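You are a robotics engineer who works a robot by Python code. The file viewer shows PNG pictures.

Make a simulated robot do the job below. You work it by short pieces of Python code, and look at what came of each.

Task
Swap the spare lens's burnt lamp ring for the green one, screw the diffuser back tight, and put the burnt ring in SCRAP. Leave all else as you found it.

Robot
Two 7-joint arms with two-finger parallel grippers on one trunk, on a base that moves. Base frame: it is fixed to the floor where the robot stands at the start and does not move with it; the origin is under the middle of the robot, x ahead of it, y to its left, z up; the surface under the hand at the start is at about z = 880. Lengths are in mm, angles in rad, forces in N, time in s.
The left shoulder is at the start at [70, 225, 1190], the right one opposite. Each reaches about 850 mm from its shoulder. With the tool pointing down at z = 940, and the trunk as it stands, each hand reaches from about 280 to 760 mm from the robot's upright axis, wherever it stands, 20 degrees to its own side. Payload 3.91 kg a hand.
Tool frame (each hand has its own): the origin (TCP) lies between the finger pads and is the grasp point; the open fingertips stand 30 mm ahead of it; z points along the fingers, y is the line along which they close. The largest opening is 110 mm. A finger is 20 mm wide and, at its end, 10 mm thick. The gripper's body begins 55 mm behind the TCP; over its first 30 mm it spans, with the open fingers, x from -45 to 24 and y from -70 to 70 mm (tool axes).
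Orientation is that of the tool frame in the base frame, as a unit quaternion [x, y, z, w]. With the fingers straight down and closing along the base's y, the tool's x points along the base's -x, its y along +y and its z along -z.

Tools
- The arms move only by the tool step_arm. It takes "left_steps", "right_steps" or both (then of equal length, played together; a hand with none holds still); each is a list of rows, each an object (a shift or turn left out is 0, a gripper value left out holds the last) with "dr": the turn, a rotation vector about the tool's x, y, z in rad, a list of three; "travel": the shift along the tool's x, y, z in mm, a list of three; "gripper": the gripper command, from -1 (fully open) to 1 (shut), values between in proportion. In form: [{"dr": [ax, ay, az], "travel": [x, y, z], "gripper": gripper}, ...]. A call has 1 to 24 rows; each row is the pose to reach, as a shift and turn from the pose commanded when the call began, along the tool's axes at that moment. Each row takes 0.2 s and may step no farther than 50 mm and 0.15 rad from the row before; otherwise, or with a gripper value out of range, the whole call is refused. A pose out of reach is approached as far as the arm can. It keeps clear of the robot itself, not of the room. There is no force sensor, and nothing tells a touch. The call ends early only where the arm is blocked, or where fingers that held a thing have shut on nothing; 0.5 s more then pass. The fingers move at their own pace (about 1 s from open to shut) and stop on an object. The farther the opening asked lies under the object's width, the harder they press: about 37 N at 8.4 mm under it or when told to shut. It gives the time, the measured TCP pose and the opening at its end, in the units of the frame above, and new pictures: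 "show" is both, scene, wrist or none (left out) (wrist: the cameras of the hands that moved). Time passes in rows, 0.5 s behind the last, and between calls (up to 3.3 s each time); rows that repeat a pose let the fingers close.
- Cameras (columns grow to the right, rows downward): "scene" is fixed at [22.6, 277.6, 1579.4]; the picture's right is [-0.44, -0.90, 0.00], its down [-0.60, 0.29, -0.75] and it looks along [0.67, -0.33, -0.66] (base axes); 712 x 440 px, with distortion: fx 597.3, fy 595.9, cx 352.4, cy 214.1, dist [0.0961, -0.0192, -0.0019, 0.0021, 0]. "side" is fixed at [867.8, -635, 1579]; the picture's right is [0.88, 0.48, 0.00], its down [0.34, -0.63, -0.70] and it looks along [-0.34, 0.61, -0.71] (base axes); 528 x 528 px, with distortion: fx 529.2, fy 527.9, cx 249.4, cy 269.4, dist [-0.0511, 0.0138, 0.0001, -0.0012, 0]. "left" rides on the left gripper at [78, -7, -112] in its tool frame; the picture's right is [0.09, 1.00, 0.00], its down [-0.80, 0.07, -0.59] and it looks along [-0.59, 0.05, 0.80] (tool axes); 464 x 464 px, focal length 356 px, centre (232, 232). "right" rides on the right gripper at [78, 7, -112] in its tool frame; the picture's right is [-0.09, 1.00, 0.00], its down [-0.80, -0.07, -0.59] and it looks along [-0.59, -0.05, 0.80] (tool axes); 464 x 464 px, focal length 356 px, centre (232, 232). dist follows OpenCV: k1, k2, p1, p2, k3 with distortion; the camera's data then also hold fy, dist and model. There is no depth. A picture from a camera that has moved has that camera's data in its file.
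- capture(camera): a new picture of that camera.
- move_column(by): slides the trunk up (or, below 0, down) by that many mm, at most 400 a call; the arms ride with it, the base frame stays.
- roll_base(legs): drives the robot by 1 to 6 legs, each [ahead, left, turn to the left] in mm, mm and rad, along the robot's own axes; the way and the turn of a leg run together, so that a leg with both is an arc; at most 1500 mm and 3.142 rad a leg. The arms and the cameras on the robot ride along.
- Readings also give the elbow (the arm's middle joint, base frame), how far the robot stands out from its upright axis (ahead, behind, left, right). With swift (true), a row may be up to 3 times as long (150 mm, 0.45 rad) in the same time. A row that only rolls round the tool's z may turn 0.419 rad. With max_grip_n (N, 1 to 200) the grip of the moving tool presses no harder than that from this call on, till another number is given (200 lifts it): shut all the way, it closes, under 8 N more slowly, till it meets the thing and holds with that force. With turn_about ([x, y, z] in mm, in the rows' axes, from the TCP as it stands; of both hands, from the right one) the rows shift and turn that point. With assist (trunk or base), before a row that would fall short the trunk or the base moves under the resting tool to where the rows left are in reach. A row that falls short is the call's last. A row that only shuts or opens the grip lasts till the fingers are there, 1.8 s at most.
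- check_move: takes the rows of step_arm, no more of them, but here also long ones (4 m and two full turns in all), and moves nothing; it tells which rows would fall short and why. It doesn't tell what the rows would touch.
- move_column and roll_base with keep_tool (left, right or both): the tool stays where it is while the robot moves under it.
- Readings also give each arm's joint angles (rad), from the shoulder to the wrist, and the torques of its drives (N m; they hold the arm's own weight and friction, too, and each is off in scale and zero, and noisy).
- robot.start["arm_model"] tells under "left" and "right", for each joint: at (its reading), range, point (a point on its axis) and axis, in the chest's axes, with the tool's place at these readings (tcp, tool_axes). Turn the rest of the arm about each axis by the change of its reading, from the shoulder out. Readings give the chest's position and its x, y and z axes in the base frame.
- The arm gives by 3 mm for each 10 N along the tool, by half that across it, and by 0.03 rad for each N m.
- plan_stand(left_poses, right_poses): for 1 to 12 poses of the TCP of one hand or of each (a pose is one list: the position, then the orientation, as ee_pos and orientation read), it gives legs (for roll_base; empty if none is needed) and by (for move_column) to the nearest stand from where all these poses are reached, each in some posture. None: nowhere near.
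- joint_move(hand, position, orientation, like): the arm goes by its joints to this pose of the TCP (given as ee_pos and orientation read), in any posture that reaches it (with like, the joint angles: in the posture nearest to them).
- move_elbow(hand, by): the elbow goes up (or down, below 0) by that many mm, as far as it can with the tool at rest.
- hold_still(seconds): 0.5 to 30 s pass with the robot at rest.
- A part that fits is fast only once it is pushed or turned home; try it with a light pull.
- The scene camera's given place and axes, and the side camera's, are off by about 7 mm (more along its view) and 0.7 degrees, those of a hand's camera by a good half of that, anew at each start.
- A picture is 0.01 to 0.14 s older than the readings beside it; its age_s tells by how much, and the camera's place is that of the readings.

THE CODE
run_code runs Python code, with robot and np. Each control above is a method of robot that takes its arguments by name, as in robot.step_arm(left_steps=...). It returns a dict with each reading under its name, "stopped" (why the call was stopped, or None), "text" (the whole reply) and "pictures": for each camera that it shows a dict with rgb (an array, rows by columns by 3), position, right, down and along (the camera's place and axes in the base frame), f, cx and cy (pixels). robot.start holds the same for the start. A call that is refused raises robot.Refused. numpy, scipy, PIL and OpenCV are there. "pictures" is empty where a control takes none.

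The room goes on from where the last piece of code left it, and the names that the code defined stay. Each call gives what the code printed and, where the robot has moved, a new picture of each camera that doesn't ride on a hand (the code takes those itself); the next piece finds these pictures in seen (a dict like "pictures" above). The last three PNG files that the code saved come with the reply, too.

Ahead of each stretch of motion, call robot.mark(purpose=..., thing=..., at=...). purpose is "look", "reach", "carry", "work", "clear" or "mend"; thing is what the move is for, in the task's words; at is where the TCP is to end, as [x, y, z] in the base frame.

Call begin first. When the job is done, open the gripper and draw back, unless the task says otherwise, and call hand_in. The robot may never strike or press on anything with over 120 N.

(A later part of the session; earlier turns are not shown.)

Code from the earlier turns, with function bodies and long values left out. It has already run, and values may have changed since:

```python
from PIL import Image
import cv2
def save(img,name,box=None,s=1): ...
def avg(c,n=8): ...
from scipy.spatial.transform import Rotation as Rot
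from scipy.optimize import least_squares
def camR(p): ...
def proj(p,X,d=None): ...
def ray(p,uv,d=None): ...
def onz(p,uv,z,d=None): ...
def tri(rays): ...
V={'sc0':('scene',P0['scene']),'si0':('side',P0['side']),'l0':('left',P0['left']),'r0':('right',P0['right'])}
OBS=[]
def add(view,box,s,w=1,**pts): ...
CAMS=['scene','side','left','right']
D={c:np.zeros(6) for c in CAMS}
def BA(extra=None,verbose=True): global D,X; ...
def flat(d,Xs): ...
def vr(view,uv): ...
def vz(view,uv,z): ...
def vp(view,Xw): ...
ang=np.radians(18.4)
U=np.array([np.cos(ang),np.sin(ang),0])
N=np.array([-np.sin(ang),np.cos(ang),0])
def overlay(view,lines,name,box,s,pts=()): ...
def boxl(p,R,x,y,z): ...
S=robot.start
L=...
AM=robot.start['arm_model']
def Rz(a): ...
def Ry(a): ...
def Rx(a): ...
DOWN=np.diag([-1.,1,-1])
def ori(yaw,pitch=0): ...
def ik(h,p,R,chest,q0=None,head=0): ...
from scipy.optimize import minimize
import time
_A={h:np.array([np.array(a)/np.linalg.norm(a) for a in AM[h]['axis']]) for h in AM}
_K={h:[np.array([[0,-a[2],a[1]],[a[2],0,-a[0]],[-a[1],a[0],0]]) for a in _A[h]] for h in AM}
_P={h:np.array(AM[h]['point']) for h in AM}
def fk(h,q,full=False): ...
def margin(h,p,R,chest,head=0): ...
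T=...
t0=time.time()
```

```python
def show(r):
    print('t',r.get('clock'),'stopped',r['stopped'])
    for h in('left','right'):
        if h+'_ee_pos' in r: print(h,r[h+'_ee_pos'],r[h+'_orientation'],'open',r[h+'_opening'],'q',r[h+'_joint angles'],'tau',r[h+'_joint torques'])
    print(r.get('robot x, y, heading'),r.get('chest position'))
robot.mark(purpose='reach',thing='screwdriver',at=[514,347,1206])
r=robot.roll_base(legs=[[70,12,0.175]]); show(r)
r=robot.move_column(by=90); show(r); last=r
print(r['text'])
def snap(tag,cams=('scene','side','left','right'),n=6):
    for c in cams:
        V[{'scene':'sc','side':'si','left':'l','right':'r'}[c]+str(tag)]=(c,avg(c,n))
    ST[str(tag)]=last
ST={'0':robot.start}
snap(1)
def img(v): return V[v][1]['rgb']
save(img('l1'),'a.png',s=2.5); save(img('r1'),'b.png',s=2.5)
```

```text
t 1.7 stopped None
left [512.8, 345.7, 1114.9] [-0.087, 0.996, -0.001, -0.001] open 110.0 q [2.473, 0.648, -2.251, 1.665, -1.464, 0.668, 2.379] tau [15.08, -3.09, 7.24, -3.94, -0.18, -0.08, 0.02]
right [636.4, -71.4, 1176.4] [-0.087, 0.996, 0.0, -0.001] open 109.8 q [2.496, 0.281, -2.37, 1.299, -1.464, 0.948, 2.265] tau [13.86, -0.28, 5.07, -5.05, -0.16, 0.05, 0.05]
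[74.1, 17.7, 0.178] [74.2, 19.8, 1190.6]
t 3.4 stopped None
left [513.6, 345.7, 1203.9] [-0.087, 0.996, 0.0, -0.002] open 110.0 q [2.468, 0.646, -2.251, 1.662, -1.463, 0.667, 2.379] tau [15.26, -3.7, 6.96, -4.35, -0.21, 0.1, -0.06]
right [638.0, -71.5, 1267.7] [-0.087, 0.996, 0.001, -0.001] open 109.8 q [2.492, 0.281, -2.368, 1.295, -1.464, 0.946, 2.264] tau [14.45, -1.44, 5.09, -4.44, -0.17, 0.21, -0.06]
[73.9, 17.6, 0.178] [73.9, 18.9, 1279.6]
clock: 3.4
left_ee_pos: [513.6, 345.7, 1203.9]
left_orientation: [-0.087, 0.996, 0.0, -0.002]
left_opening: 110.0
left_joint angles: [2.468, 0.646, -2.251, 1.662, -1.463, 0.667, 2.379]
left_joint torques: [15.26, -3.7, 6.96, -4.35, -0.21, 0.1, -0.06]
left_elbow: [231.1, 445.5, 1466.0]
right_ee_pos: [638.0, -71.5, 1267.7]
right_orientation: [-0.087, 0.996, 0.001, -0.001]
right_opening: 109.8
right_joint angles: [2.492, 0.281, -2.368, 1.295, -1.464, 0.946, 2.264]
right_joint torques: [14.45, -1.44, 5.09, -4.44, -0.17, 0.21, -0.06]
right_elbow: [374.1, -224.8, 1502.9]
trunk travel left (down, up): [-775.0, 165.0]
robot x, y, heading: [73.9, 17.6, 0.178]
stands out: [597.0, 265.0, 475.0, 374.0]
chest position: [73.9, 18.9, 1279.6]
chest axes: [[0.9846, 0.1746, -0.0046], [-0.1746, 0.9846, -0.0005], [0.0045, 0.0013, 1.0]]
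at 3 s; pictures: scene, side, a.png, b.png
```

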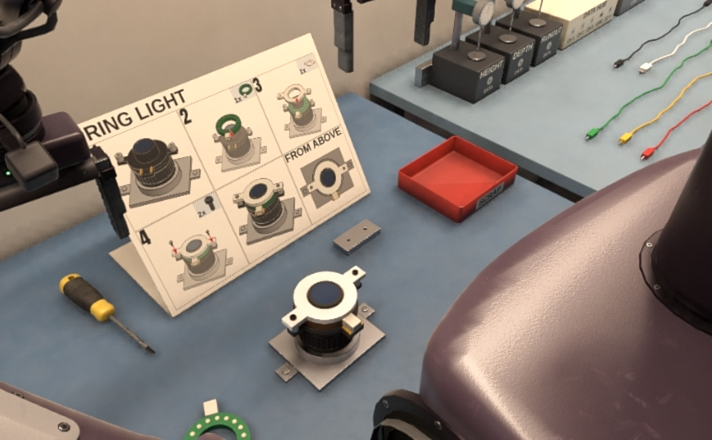

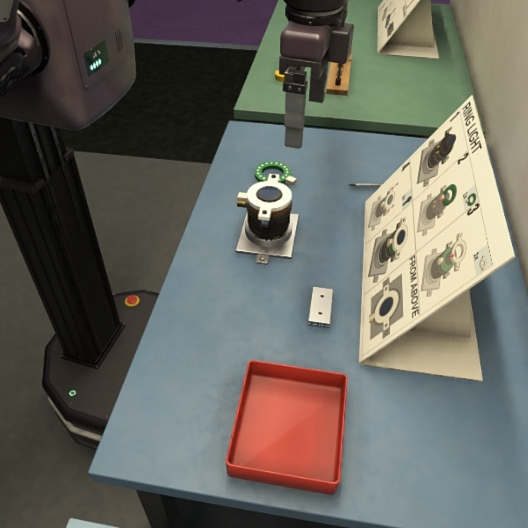

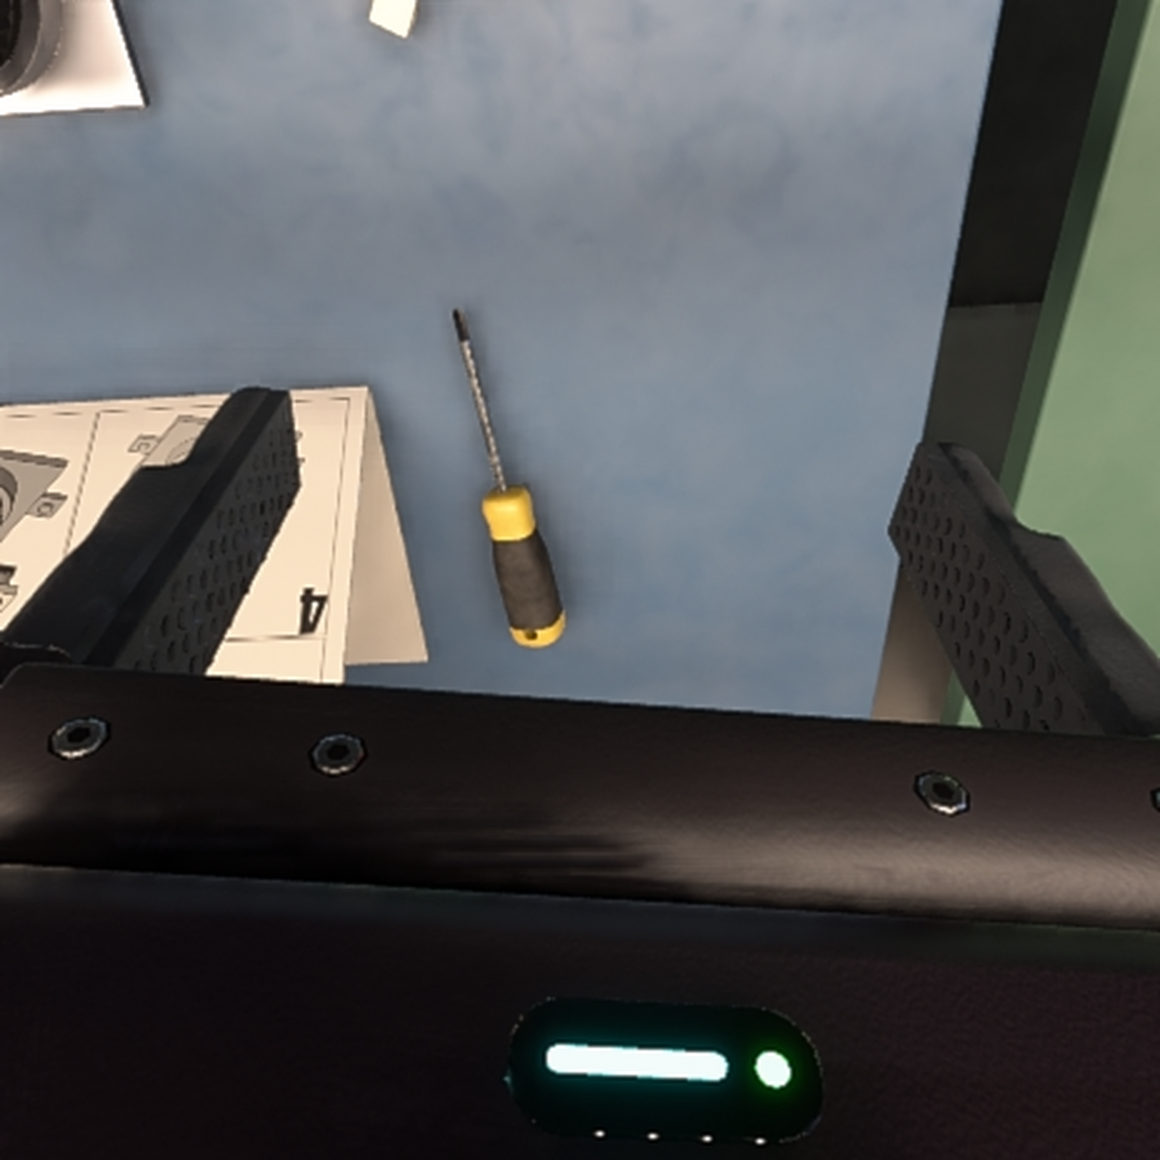

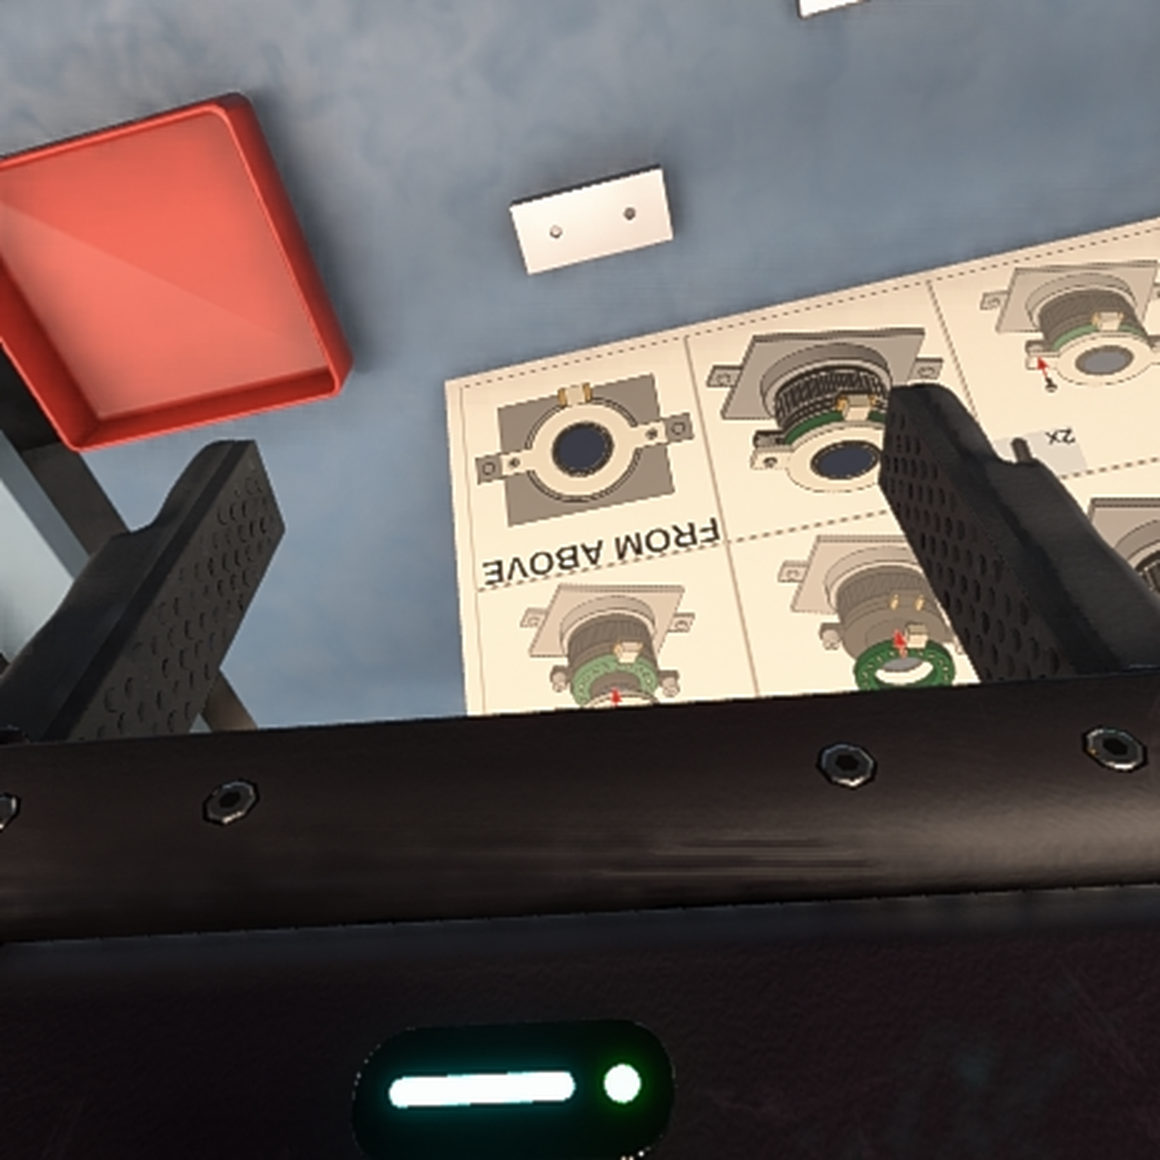

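```python
save(img('l1'),'a.png',(130,110,250,275),8); save(img('r1'),'b.png',(165,50,300,215),8); save(img('sc1'),'c.png',(80,80,330,320),5)
```

```text
at 3 s; pictures: a.png, b.png, c.png
```

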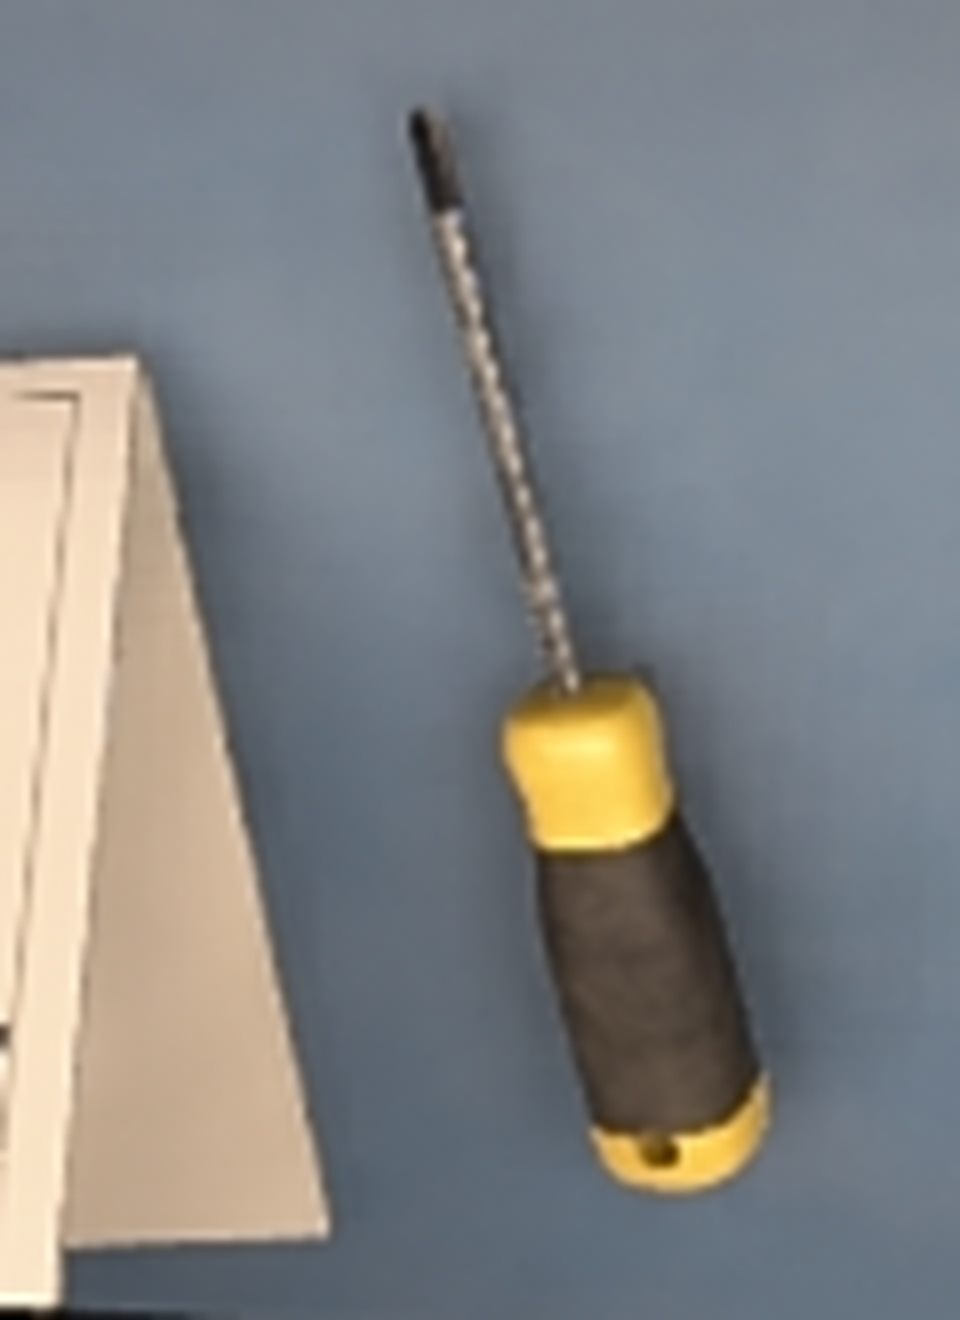

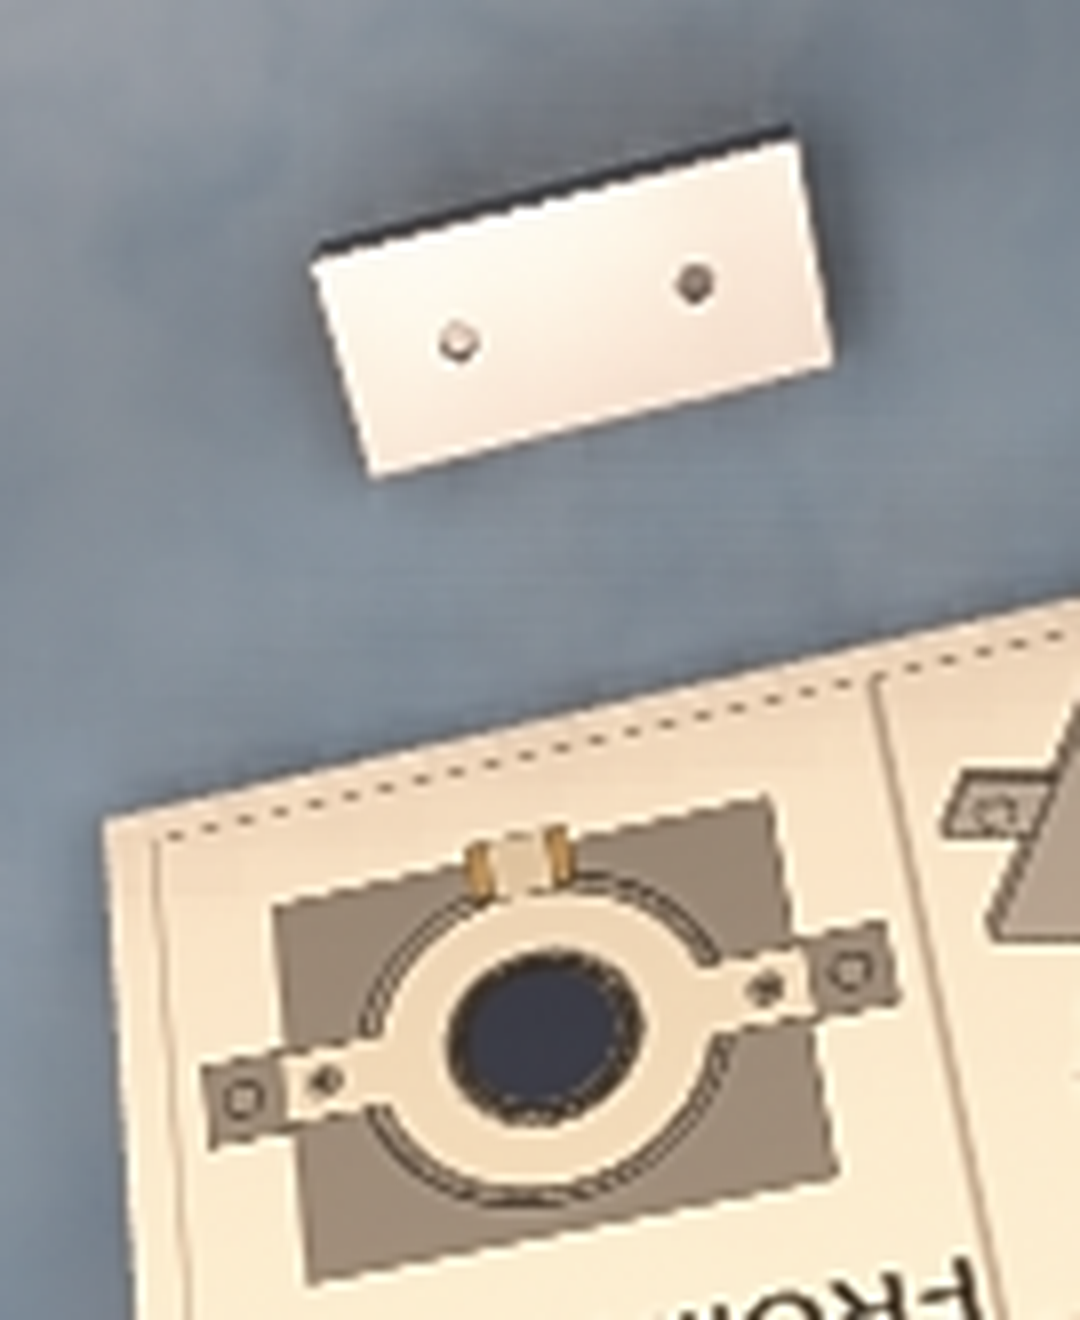

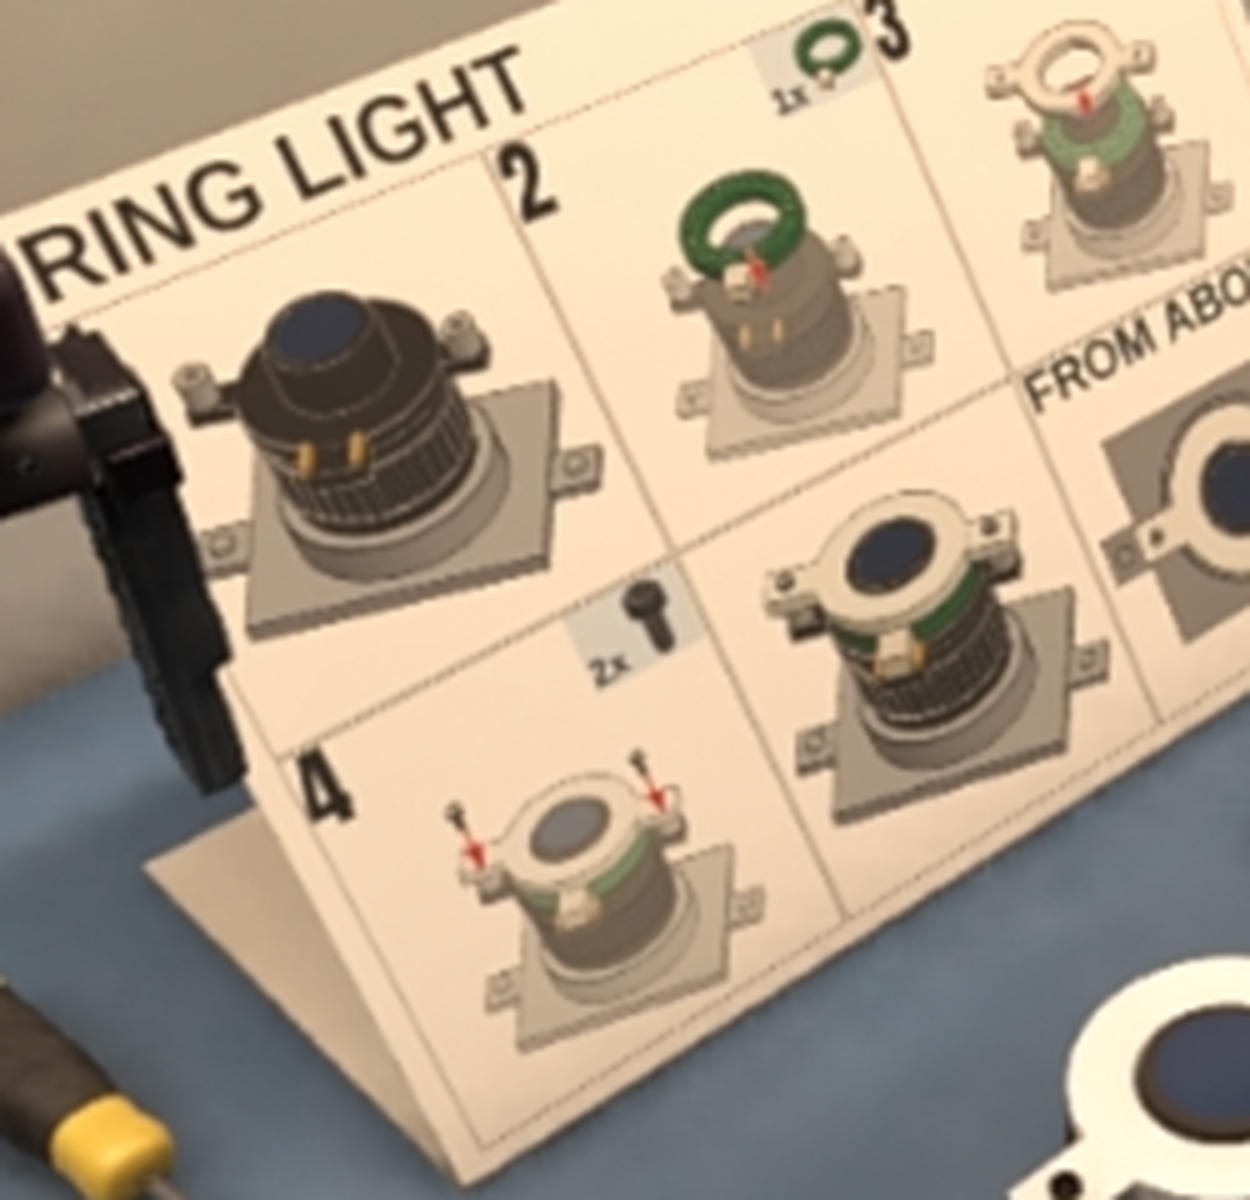

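```python
add('l1',(130,110),8,tip=(421,107),neck=(570,690),cardA=(138,356),cardAk=(330,1236),hang=(660,1153),blk=(447,208))
add('l0',(255,175),9,blk=(245,213))
add('sc0',(45,260),8,hang=(211,142),blk=(812,697))
add('si0',(215,145),6,blk=(845,239))
add('sc0',(80,80),5,cardAk=(142,866))
add('l1',(0,0),2.5,w=0.7,pAk=(145,105),gt1=(406,38),gt2=(369,21))
add('r1',(165,50),8,h1=(694,283),h2=(459,342),k1f=(797,140),k1k=(835,362),k2f=(310,265),k2k=(372,481),cardB=(102,821))
add('r1',(0,0),2.5,w=0.7,pBk=(803,17))
DV={}
def cam(view,d=None,dv=None):
    c,p=V[view]; d=D[c] if d is None else d; dv=DV.get(view) if dv is None else dv
    if '_R' not in p: p['_R']=camR(p)
    R=p['_R']; o=np.array(p['position'],float)
    if dv is not None:
        piv=o+R[:,2]*136; Q=Rot.from_rotvec(dv[3:]).as_matrix(); o=piv+dv[:3]+Q@(o-piv); R=Q@R
    o=o+R@d[:3]; R=R@Rot.from_rotvec(d[3:6]).as_matrix()
    q={k:p[k] for k in('f','cx','cy','fy','dist') if k in p}; q.update(position=o,right=R[:,0],down=R[:,1],along=R[:,2]); return q
def vr(view,uv): return ray(cam(view),uv)
def vz(view,uv,z): return onz(cam(view),uv,z)
def vp(view,Xw): return proj(cam(view),Xw)
def BA(extra=None,verbose=1):
    global X,D
    from collections import Counter
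    cnt=Counter(o[1] for o in OBS); names=sorted(n for n in cnt if cnt[n]>1); idx={n:i for i,n in enumerate(names)}
    ob=[o for o in OBS if o[1] in idx]; views=sorted({o[0] for o in ob}); hv=[v for v in views if V[v][0] in('left','right')]
    G={v:([idx[o[1]] for o in ob if o[0]==v],np.array([o[2] for o in ob if o[0]==v]),np.array([o[3] for o in ob if o[0]==v])[:,None]) for v in views}
    X0=[X[n] if n in X else tri([vr(o[0],o[2]) for o in ob if o[1]==n])[0] for n in names]; k=24+6*len(hv)
    def un(x): return {c:x[6*i:6*i+6] for i,c in enumerate(CAMS)},{v:x[24+6*i:30+6*i] for i,v in enumerate(hv)},x[k:].reshape(-1,3)
    def res(x):
        d,dv,Xs=un(x); r=[]
        for v in views:
            ii,uv,w=G[v]; r+=list(((np.atleast_2d(proj(cam(v,d[V[v][0]],dv.get(v)),Xs[ii]))-uv)*w/0.3).ravel())
        for c in CAMS: r+=list(d[c]/((1 if c in('scene','side') else 0.55)*np.array([4,4,7,.007,.007,.007])))
        for v in hv: r+=list(dv[v]/np.array([.4,.4,.4,.002,.002,.002]))
        if extra: r+=list(extra(d,dict(zip(names,Xs))))
        return np.array(r)
    s=least_squares(res,np.concatenate([D[c] for c in CAMS]+[DV.get(v,np.zeros(6)) for v in hv]+X0),loss='soft_l1',f_scale=2,x_scale='jac',max_nfev=25)
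    D,dv,Xs=un(s.x); DV.update(dv); X=dict(zip(names,Xs))
    if verbose:
        for c in CAMS: print(c,D[c][:3],np.degrees(D[c][3:]))
        for v in hv: print(v,DV[v][:3],np.degrees(DV[v][3:]))
        for n in names:
            e=[(o[0],round(float(np.linalg.norm(vp(o[0],X[n])-o[2])),1)) for o in ob if o[1]==n]
            if verbose==2 or n in KEY or max(t[1] for t in e)>0.7: print(n,X[n],e)
KEY=['sA','sB','lc','h1','h2','tip','neck','blk','hang','cardA','cardAk','gt1','pAk','eAk']
BA(flat)
f=lambda u,v,z:vz('l1',(130+u/8,110+v/8),z)
for a,b in [((503,745),(655,700)),((532,840),(672,805)),((545,950),(722,905)),((590,1125),(768,1080))]:
    A_,B_=f(*a,890),f(*b,890); print((A_+B_)/2,np.linalg.norm(A_-B_))
print(f(690,1185,895))
```

```text
scene [ 3.47 -2.08 -1.84] [0.55 0.08 0.18]
side [-1.33  2.15 -9.33] [ 0.36 -0.44  0.21]
left [ 0.54 -1.54 -3.53] [ 0.14 -0.42 -0.21]
right [ 1.32 -0.34  1.9 ] [-0.11  0.17 -0.01]
l0 [-0.15  0.28 -0.09] [0.03 0.05 0.  ]
l1 [ 0.13 -0.25  0.09] [-0.14 -0.06 -0.01]
r0 [0.04 0.11 0.05] [ 0.05 -0.06  0.05]
r1 [-0.02 -0.08 -0.07] [-0.03  0.02 -0.03]
binAk [ 780.84 -191.25  918.82] [('sc0', 0.1), ('si0', 0.1), ('r0', 0.8)]
binBk [ 831.9  -347.91  915.81] [('si0', 0.2), ('r0', 0.8)]
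blk [612.45 306.85 885.91] [('l1', 0.3), ('l0', 0.2), ('sc0', 0.5), ('si0', 0.2)]
cardA [651.68 262.59 882.76] [('si0', 0.4), ('sc0', 0.2), ('l0', 0.2), ('l1', 0.2)]
cardAk [831.3  324.06 884.75] [('l1', 0.1), ('sc0', 0.1)]
eAk [502.06 141.08 978.47] [('sc0', 0.5), ('si0', 0.4), ('l0', 0.3)]
gt1 [489.82 259.86 889.84] [('si0', 0.2), ('l0', 0.2), ('sc0', 0.3), ('l1', 0.4)]
h1 [679.01 -39.58 891.06] [('si0', 0.2), ('sc0', 0.5), ('r1', 0.2)]
h2 [691.88 -77.45 891.09] [('si0', 0.2), ('r0', 0.3), ('sc0', 0.3), ('r1', 0.3)]
hang [770.35 379.59 911.2 ] [('l1', 0.1), ('sc0', 0.1)]
lc [514.    74.46 980.59] [('sc0', 0.0), ('si0', 0.1)]
neck [690.99 343.72 888.71] [('l0', 0.3), ('sc0', 0.4), ('l1', 0.0)]
pAk [544.48 152.64 885.34] [('sc0', 0.2), ('si0', 0.1), ('l0', 0.3), ('l1', 0.3)]
sA [496.3  127.51 980.52] [('sc0', 0.1), ('si0', 0.0), ('l0', 0.0)]
sB [531.94  21.22 980.48] [('sc0', 0.0), ('si0', 0.0)]
tip [597.86 299.45 883.95] [('si0', 0.4), ('l0', 0.5), ('sc0', 0.4), ('l1', 0.4)]
[696.32 346.52 890.  ] 28.648404275497384
[715.65 354.94 890.  ] 26.593488554705786
[736.67 365.5  890.  ] 34.59861396438084
[774.64 383.15 890.  ] 36.46197477891607
[790.07 389.39 895.  ]
at 3 s; pictures: none, as the robot has not moved
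```

```python
from scipy.spatial.transform import Slerp
from scipy.ndimage import gaussian_filter1d
def meas(h,r=None):
    r=r or last; return np.array(r[h+'_ee_pos'],float),Rot.from_quat(r[h+'_orientation']).as_matrix()
CMD={'left':(np.array([513.2,345.7,1204.4]),ori(10.0)),'right':(np.array([637.2,-71.5,1267.0]),ori(10.0))}
def G(mm): return float(np.clip(1-2*mm/110,-1,1))
def plan(h,wps,v=40,w=0.13,blend=25,n=None,start=None,ease=True):
    W=[start or CMD[h]]+[(np.array(p,float),R) for p,R in wps]
    Ls=[max(np.linalg.norm(b[0]-a[0])/v,Rot.from_matrix(a[1].T@b[1]).magnitude()/w,1e-6) for a,b in zip(W,W[1:])]
    s=np.r_[0,np.cumsum(Ls)]; M=600; u=np.linspace(0,s[-1],M)
    Pp=np.stack([np.interp(u,s,[x[0][i] for x in W]) for i in range(3)],1)
    Q=Slerp(s,Rot.from_matrix([x[1] for x in W]))(np.clip(u,0,s[-1])).as_quat()
    for i in range(1,M):
        if Q[i]@Q[i-1]<0: Q[i]*=-1
    Z=np.c_[Pp,Q]
    if len(wps)>1 and blend>0:
        sg=min(blend/v/s[-1]*M*0.5,M/5); Zp=np.r_[2*Z[0]-Z[:0:-1],Z,2*Z[-1]-Z[-2::-1]]; Z=gaussian_filter1d(Zp,sg,axis=0)[M-1:2*M-1]
    if n is None: n=int(np.ceil(s[-1]+(1 if ease and s[-1]>1.5 else 0)))
    wt=np.ones(n)
    if ease and n>2: wt[0]=wt[-1]=0.5
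    t=np.cumsum(wt)/wt.sum()*s[-1]
    Zs=np.stack([np.interp(t,u,Z[:,i]) for i in range(7)],1)
    return [(z[:3],Rot.from_quat(z[3:]).as_matrix()) for z in Zs]
def rows(h,poses,g=None):
    p0,R0=CMD[h]; out=[]
    for i,(p,R) in enumerate(poses):
        d={'travel':[float(x) for x in R0.T@(p-p0)],'dr':[float(x) for x in Rot.from_matrix(R0.T@R).as_rotvec()]}
        gi=g[i] if isinstance(g,list) else g
        if gi is not None: d['gripper']=gi
        out.append(d)
    return out
LOG=[]
def report(r,hs):
    print('t',r['clock'],'stopped',r['stopped'],'chest',r['chest position'])
    for h in hs:
        p,R=meas(h,r); print(' ',h,p,'err',p-CMD[h][0],'deg',np.degrees(Rot.from_matrix(R@CMD[h][1].T).as_rotvec()),'open',r[h+'_opening'],'\n    q',r[h+'_joint angles'],'tau',r[h+'_joint torques'])
def go(left=None,right=None,gl=None,gr=None,quiet=False,**kw):
    global last
    Ps={h:list(x) for h,x in(('left',left),('right',right)) if x}; gs={'left':gl,'right':gr}
    n=max(len(x) for x in Ps.values())
    for h in Ps:
        Ps[h]+=[Ps[h][-1]]*(n-len(Ps[h])); g=gs[h]; gs[h]=(g+[g[-1]]*n)[:n] if isinstance(g,list) else [g]*n
    for i in range(0,n,24):
        r=robot.step_arm(**{h+'_steps':rows(h,Ps[h][i:i+24],gs[h][i:i+24]) for h in Ps},**kw); last=r
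        for h in Ps: CMD[h]=Ps[h][i:i+24][-1]
        LOG.append((dict(CMD),r))
        if r['stopped']:
            print(r['text']); report(r,Ps)
            for h in Ps: CMD[h]=meas(h,r)
            raise RuntimeError('stopped')
    if not quiet: report(r,Ps)
    return r
def chk(left=None,right=None):
    Ps={h:list(x) for h,x in(('left',left),('right',right)) if x}; n=max(len(x) for x in Ps.values())
    for h in Ps: Ps[h]+=[Ps[h][-1]]*(n-len(Ps[h]))
    k=int(np.ceil(n/24)); ii=list(range(n-1,-1,-k))[::-1]
    print(n,'rows:',robot.check_move(**{h+'_steps':rows(h,[Ps[h][i] for i in ii]) for h in Ps})['text'])
ax=np.array([np.cos(np.radians(25.3)),np.sin(np.radians(25.3)),0])
Rg=ori(25.3,15); gp=np.array([691,343.9,890])+ax*22; pg=gp-Rg[:,2]*25; print(pg)
pre=pg-Rg[:,2]*65
pl=plan('left',[(pre-Rg[:,2]*60+np.array([0,8,0]),Rg),(pre,Rg)],blend=60)
chk(pl+[(pg,Rg)])
robot.mark(purpose='reach',thing='screwdriver',at=list(map(float,pg)))
go(pl,gl=G(56))
snap(2); save(img('l2'),'a.png',s=2.5)
```

```text
[705.04 350.54 914.15]
10 rows: every row is in reach
t 6.4 stopped None chest [74.3, 18.6, 1281.3]
  left [688.1 342.3 978.3] err [-1.73 -1.05  1.37] deg [-0.25  0.23  0.07] open 55.9 
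    q [1.744, 0.386, -2.11, 1.08, -1.07, 0.141, 2.59] tau [21.46, -0.28, 6.83, -2.28, 0.08, -0.33, 0.0]
at 6 s; pictures: scene, side, a.png
```

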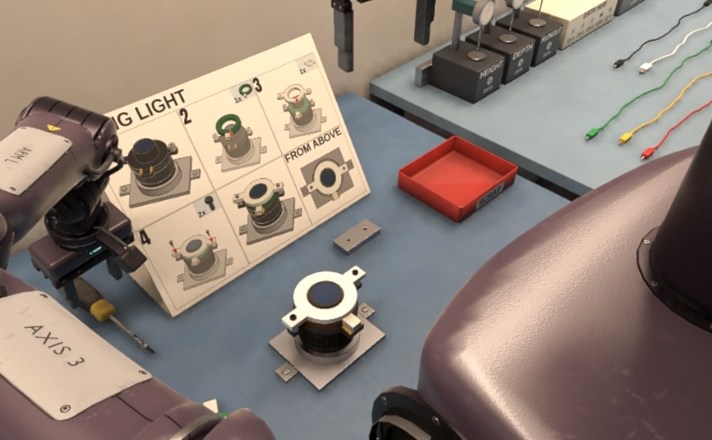

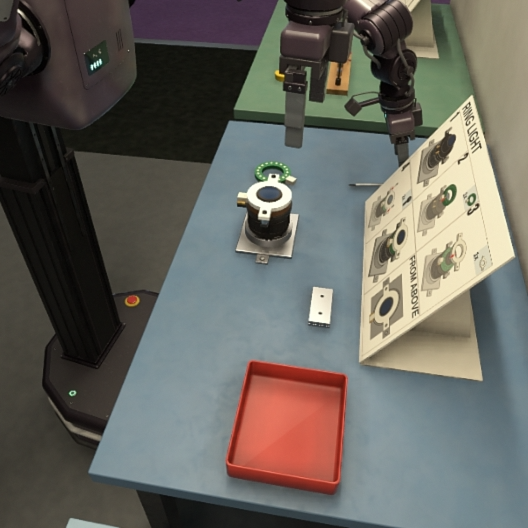

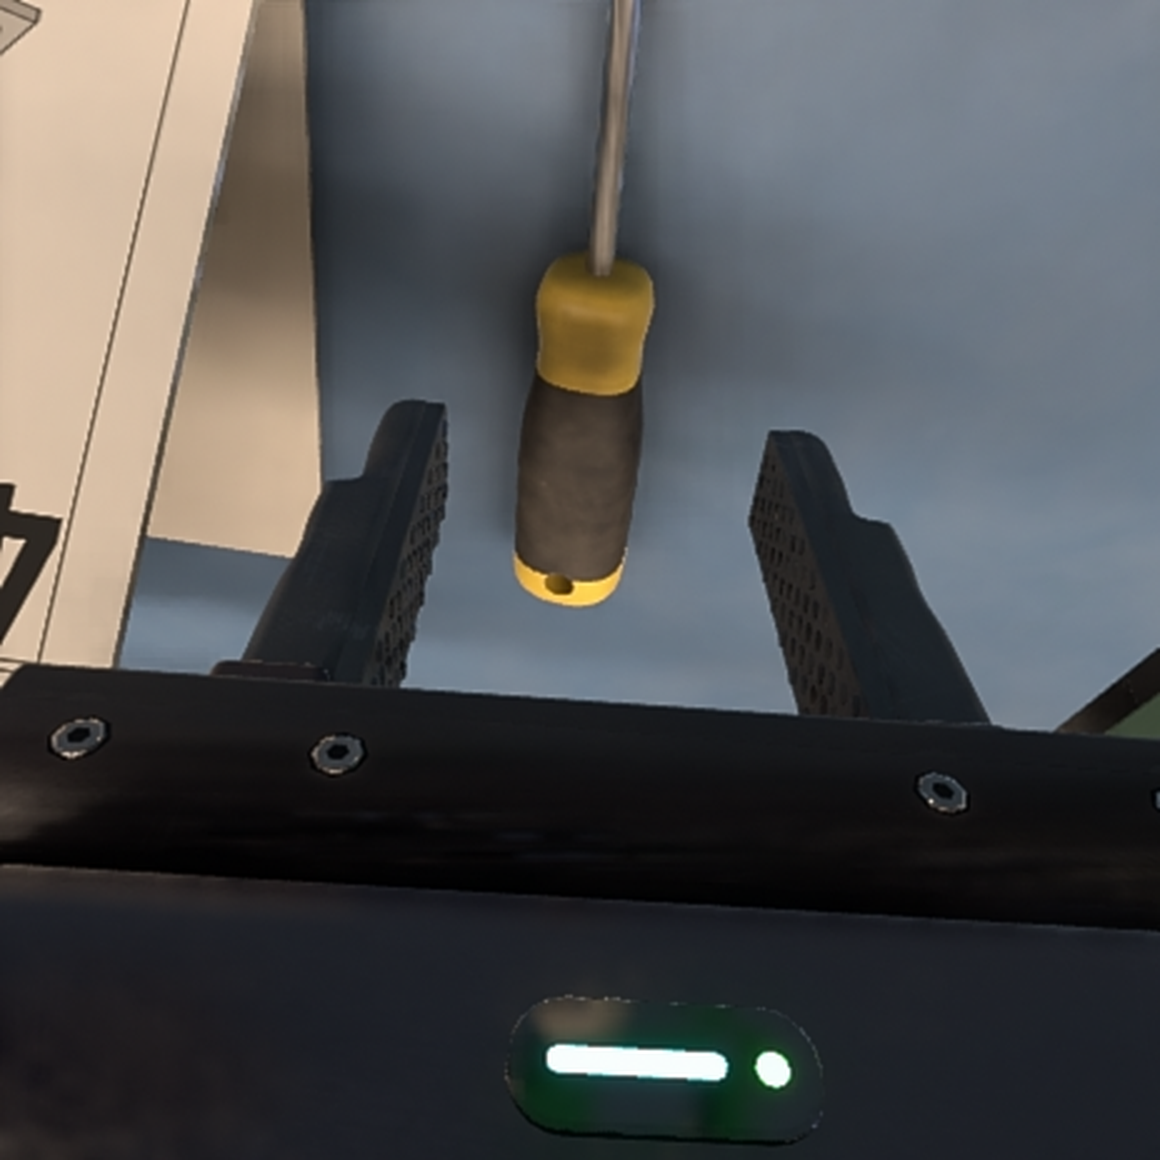

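```python
add('l2',(0,0),2.5,neck=(601,272),hang=(560,584),cardAk=(324,561),w=0.6)
OBS=[o for o in OBS if not(o[0]=='l2' and o[1]=='cardAk')]
BA(flat)
p,R=meas('left')
for n in('neck','hang','tip','cardA','cardAk'): print(n,R.T@(X[n]-p))
for a,b in [((537,300),(654,305)),((538,365),(641,372)),((519,450),(641,460)),((514,550),(627,560))]:
    A_,B_=vz('l2',np.array(a)/2.5,892),vz('l2',np.array(b)/2.5,892); print((A_+B_)/2,R.T@((A_+B_)/2-p),np.linalg.norm(A_-B_),((A_+B_)/2-X['neck'])@ax)
print(R.T@(vz('l2',(626/2.5,0),886.5)-p))
for t in [(24,-58,-55),(-25,-58,-55),(24,-58,-105),(-25,-58,-105)]:
    q=pg+Rg@np.array(t); print((q-X['cardA'])@N,(q-X['cardA'])@U,q[2])
save(img('l2')*1.3,'a.png',(180,70,290,250),7)
```

```text
scene [ 3.16 -3.24 -1.98] [0.42 0.11 0.08]
side [ -0.45   3.03 -10.08] [ 0.34 -0.51  0.26]
left [ 0.2  -1.64 -2.98] [ 0.21 -0.38 -0.22]
right [ 0.99 -0.77  2.89] [-0.08  0.17 -0.03]
l0 [-0.2   0.32 -0.25] [0.02 0.1  0.01]
l1 [ 0.08 -0.2   0.11] [-0.11 -0.04 -0.01]
l2 [ 0.08 -0.06  0.15] [ 0.   -0.03 -0.01]
r0 [0.04 0.09 0.04] [ 0.04 -0.05  0.05]
r1 [-0.03 -0.06 -0.08] [-0.02  0.02 -0.02]
binAk [ 781.18 -191.67  917.15] [('sc0', 0.1), ('si0', 0.1), ('r0', 0.8)]
binBk [ 832.38 -348.56  914.11] [('si0', 0.2), ('r0', 0.8)]
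blk [612.47 306.99 884.08] [('l1', 0.2), ('l0', 0.2), ('sc0', 0.5), ('si0', 0.2)]
cardA [651.74 262.66 880.94] [('si0', 0.4), ('sc0', 0.1), ('l0', 0.2), ('l1', 0.1)]
cardAk [833.93 324.46 880.29] [('l1', 0.2), ('sc0', 0.2)]
eAk [502.07 140.83 977.29] [('sc0', 0.6), ('si0', 0.4), ('l0', 0.3)]
gt1 [489.61 259.81 888.29] [('si0', 0.2), ('l0', 0.2), ('sc0', 0.3), ('l1', 0.4)]
h1 [679.13 -39.92 889.45] [('si0', 0.2), ('sc0', 0.4), ('r1', 0.2)]
h2 [692.03 -77.82 889.49] [('si0', 0.2), ('r0', 0.3), ('sc0', 0.3), ('r1', 0.3)]
hang [775.1  380.69 904.1 ] [('l1', 0.1), ('sc0', 0.4), ('l2', 0.4)]
lc [514.07  74.17 979.4 ] [('sc0', 0.0), ('si0', 0.0)]
neck [691.53 344.1  886.36] [('l0', 0.4), ('sc0', 0.6), ('l1', 0.0), ('l2', 0.1)]
pAk [544.37 152.45 883.89] [('sc0', 0.1), ('si0', 0.1), ('l0', 0.3), ('l1', 0.3)]
sA [496.31 127.23 979.34] [('sc0', 0.0), ('si0', 0.0), ('l0', 0.0)]
sB [532.04  20.87 979.31] [('sc0', 0.0), ('si0', 0.0)]
tip [597.84 299.56 882.13] [('si0', 0.4), ('l0', 0.5), ('sc0', 0.4), ('l1', 0.4)]
neck [19.56  0.36 89.92]
hang [-73.14  -2.42  95.89]
tip [120.99   0.26  67.71]
cardA [ 89.5  -56.17  77.32]
cardAk [-95.18 -78.37 126.45]
[695.69 345.29 892.  ] [14.01 -0.36 85.55] 26.22164662829404 4.268867358799703
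[712.04 353.35 892.  ] [-3.63 -0.08 90.17] 24.76371320137359 22.49744843358135
[737.59 365.46 892.  ] [-30.97  -0.08  97.33] 32.38918106155217 50.76537988656603
[774.32 383.34 892.  ] [-70.49   0.34 107.69] 34.07651363755193 91.61637785257986
[71.59 -0.48 76.14]
4.486758361636017 48.1323352222519 961.062409020665
10.172878852272548 95.11990305683109 973.7445422306885
2.932073266195102 35.28510985941709 1009.3587003351183
8.618193756831632 82.27267769399626 1022.0408335451418
at 6 s; pictures: a.png
```

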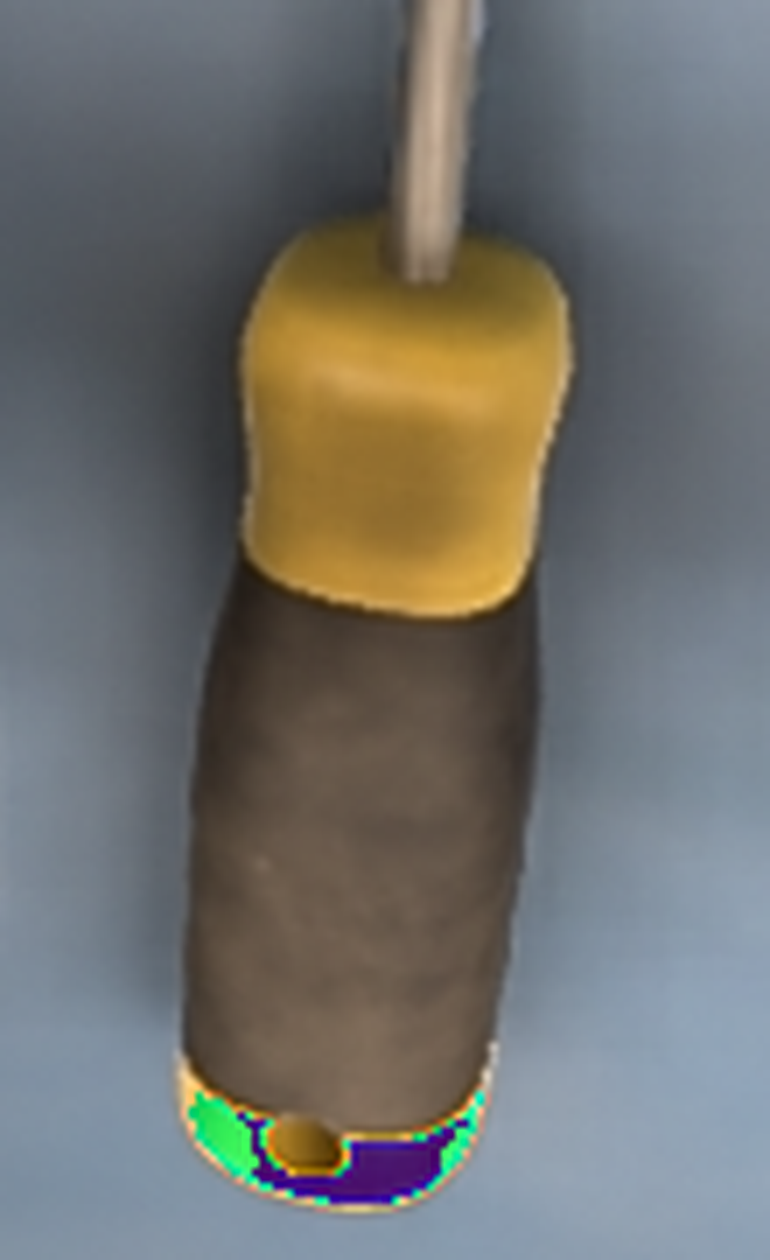

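```python
def save(img,name,box=None,s=1,gam=1):
    im=Image.fromarray((255*(np.clip(np.asarray(img,float),0,255)/255)**gam).astype(np.uint8))
    if box: im=im.crop(box)
    im=im.resize((int(im.width*s),int(im.height*s)),Image.LANCZOS)
    if name: im.save(name)
    return np.array(im)
Rg2=Rot.from_rotvec(-ax*np.radians(3)).as_matrix()@Rg
gp=np.array([691.5,344.1,889])+ax*21+np.array([1,0.6,0]); pg=gp-Rg2[:,2]*25.2; print(pg,Rg2[:,2]@N)
go(plan('left',[(pg,Rg2)],v=25),gl=G(46))
go([CMD['left']],gl=1)
DRV_GRASP=CMD['left']
snap(3); save(img('l3'),'a.png',s=2.5,gam=0.7)
```

```text
[705.04 352.04 913.31] -0.019092814298383075
t 7.6 stopped None chest [74.4, 18.7, 1281.3]
  left [703.6 351.7 916.2] err [-1.44 -0.34  2.89] deg [ 0.16  0.28 -0.14] open 45.9 
    q [1.587, 0.342, -2.108, 0.906, -0.942, 0.15, 2.524] tau [21.16, -0.75, 5.97, -2.38, 0.34, -0.15, -0.06]
t 8.6 stopped None chest [74.3, 18.7, 1281.3]
  left [704.7 351.5 915.1] err [-0.34 -0.54  1.79] deg [-0.06  0.23 -0.17] open 26.2 
    q [1.587, 0.342, -2.107, 0.902, -0.942, 0.154, 2.519] tau [21.81, -0.45, 5.82, -1.99, 0.29, -0.27, 0.01]
at 9 s; pictures: scene, side, a.png
```

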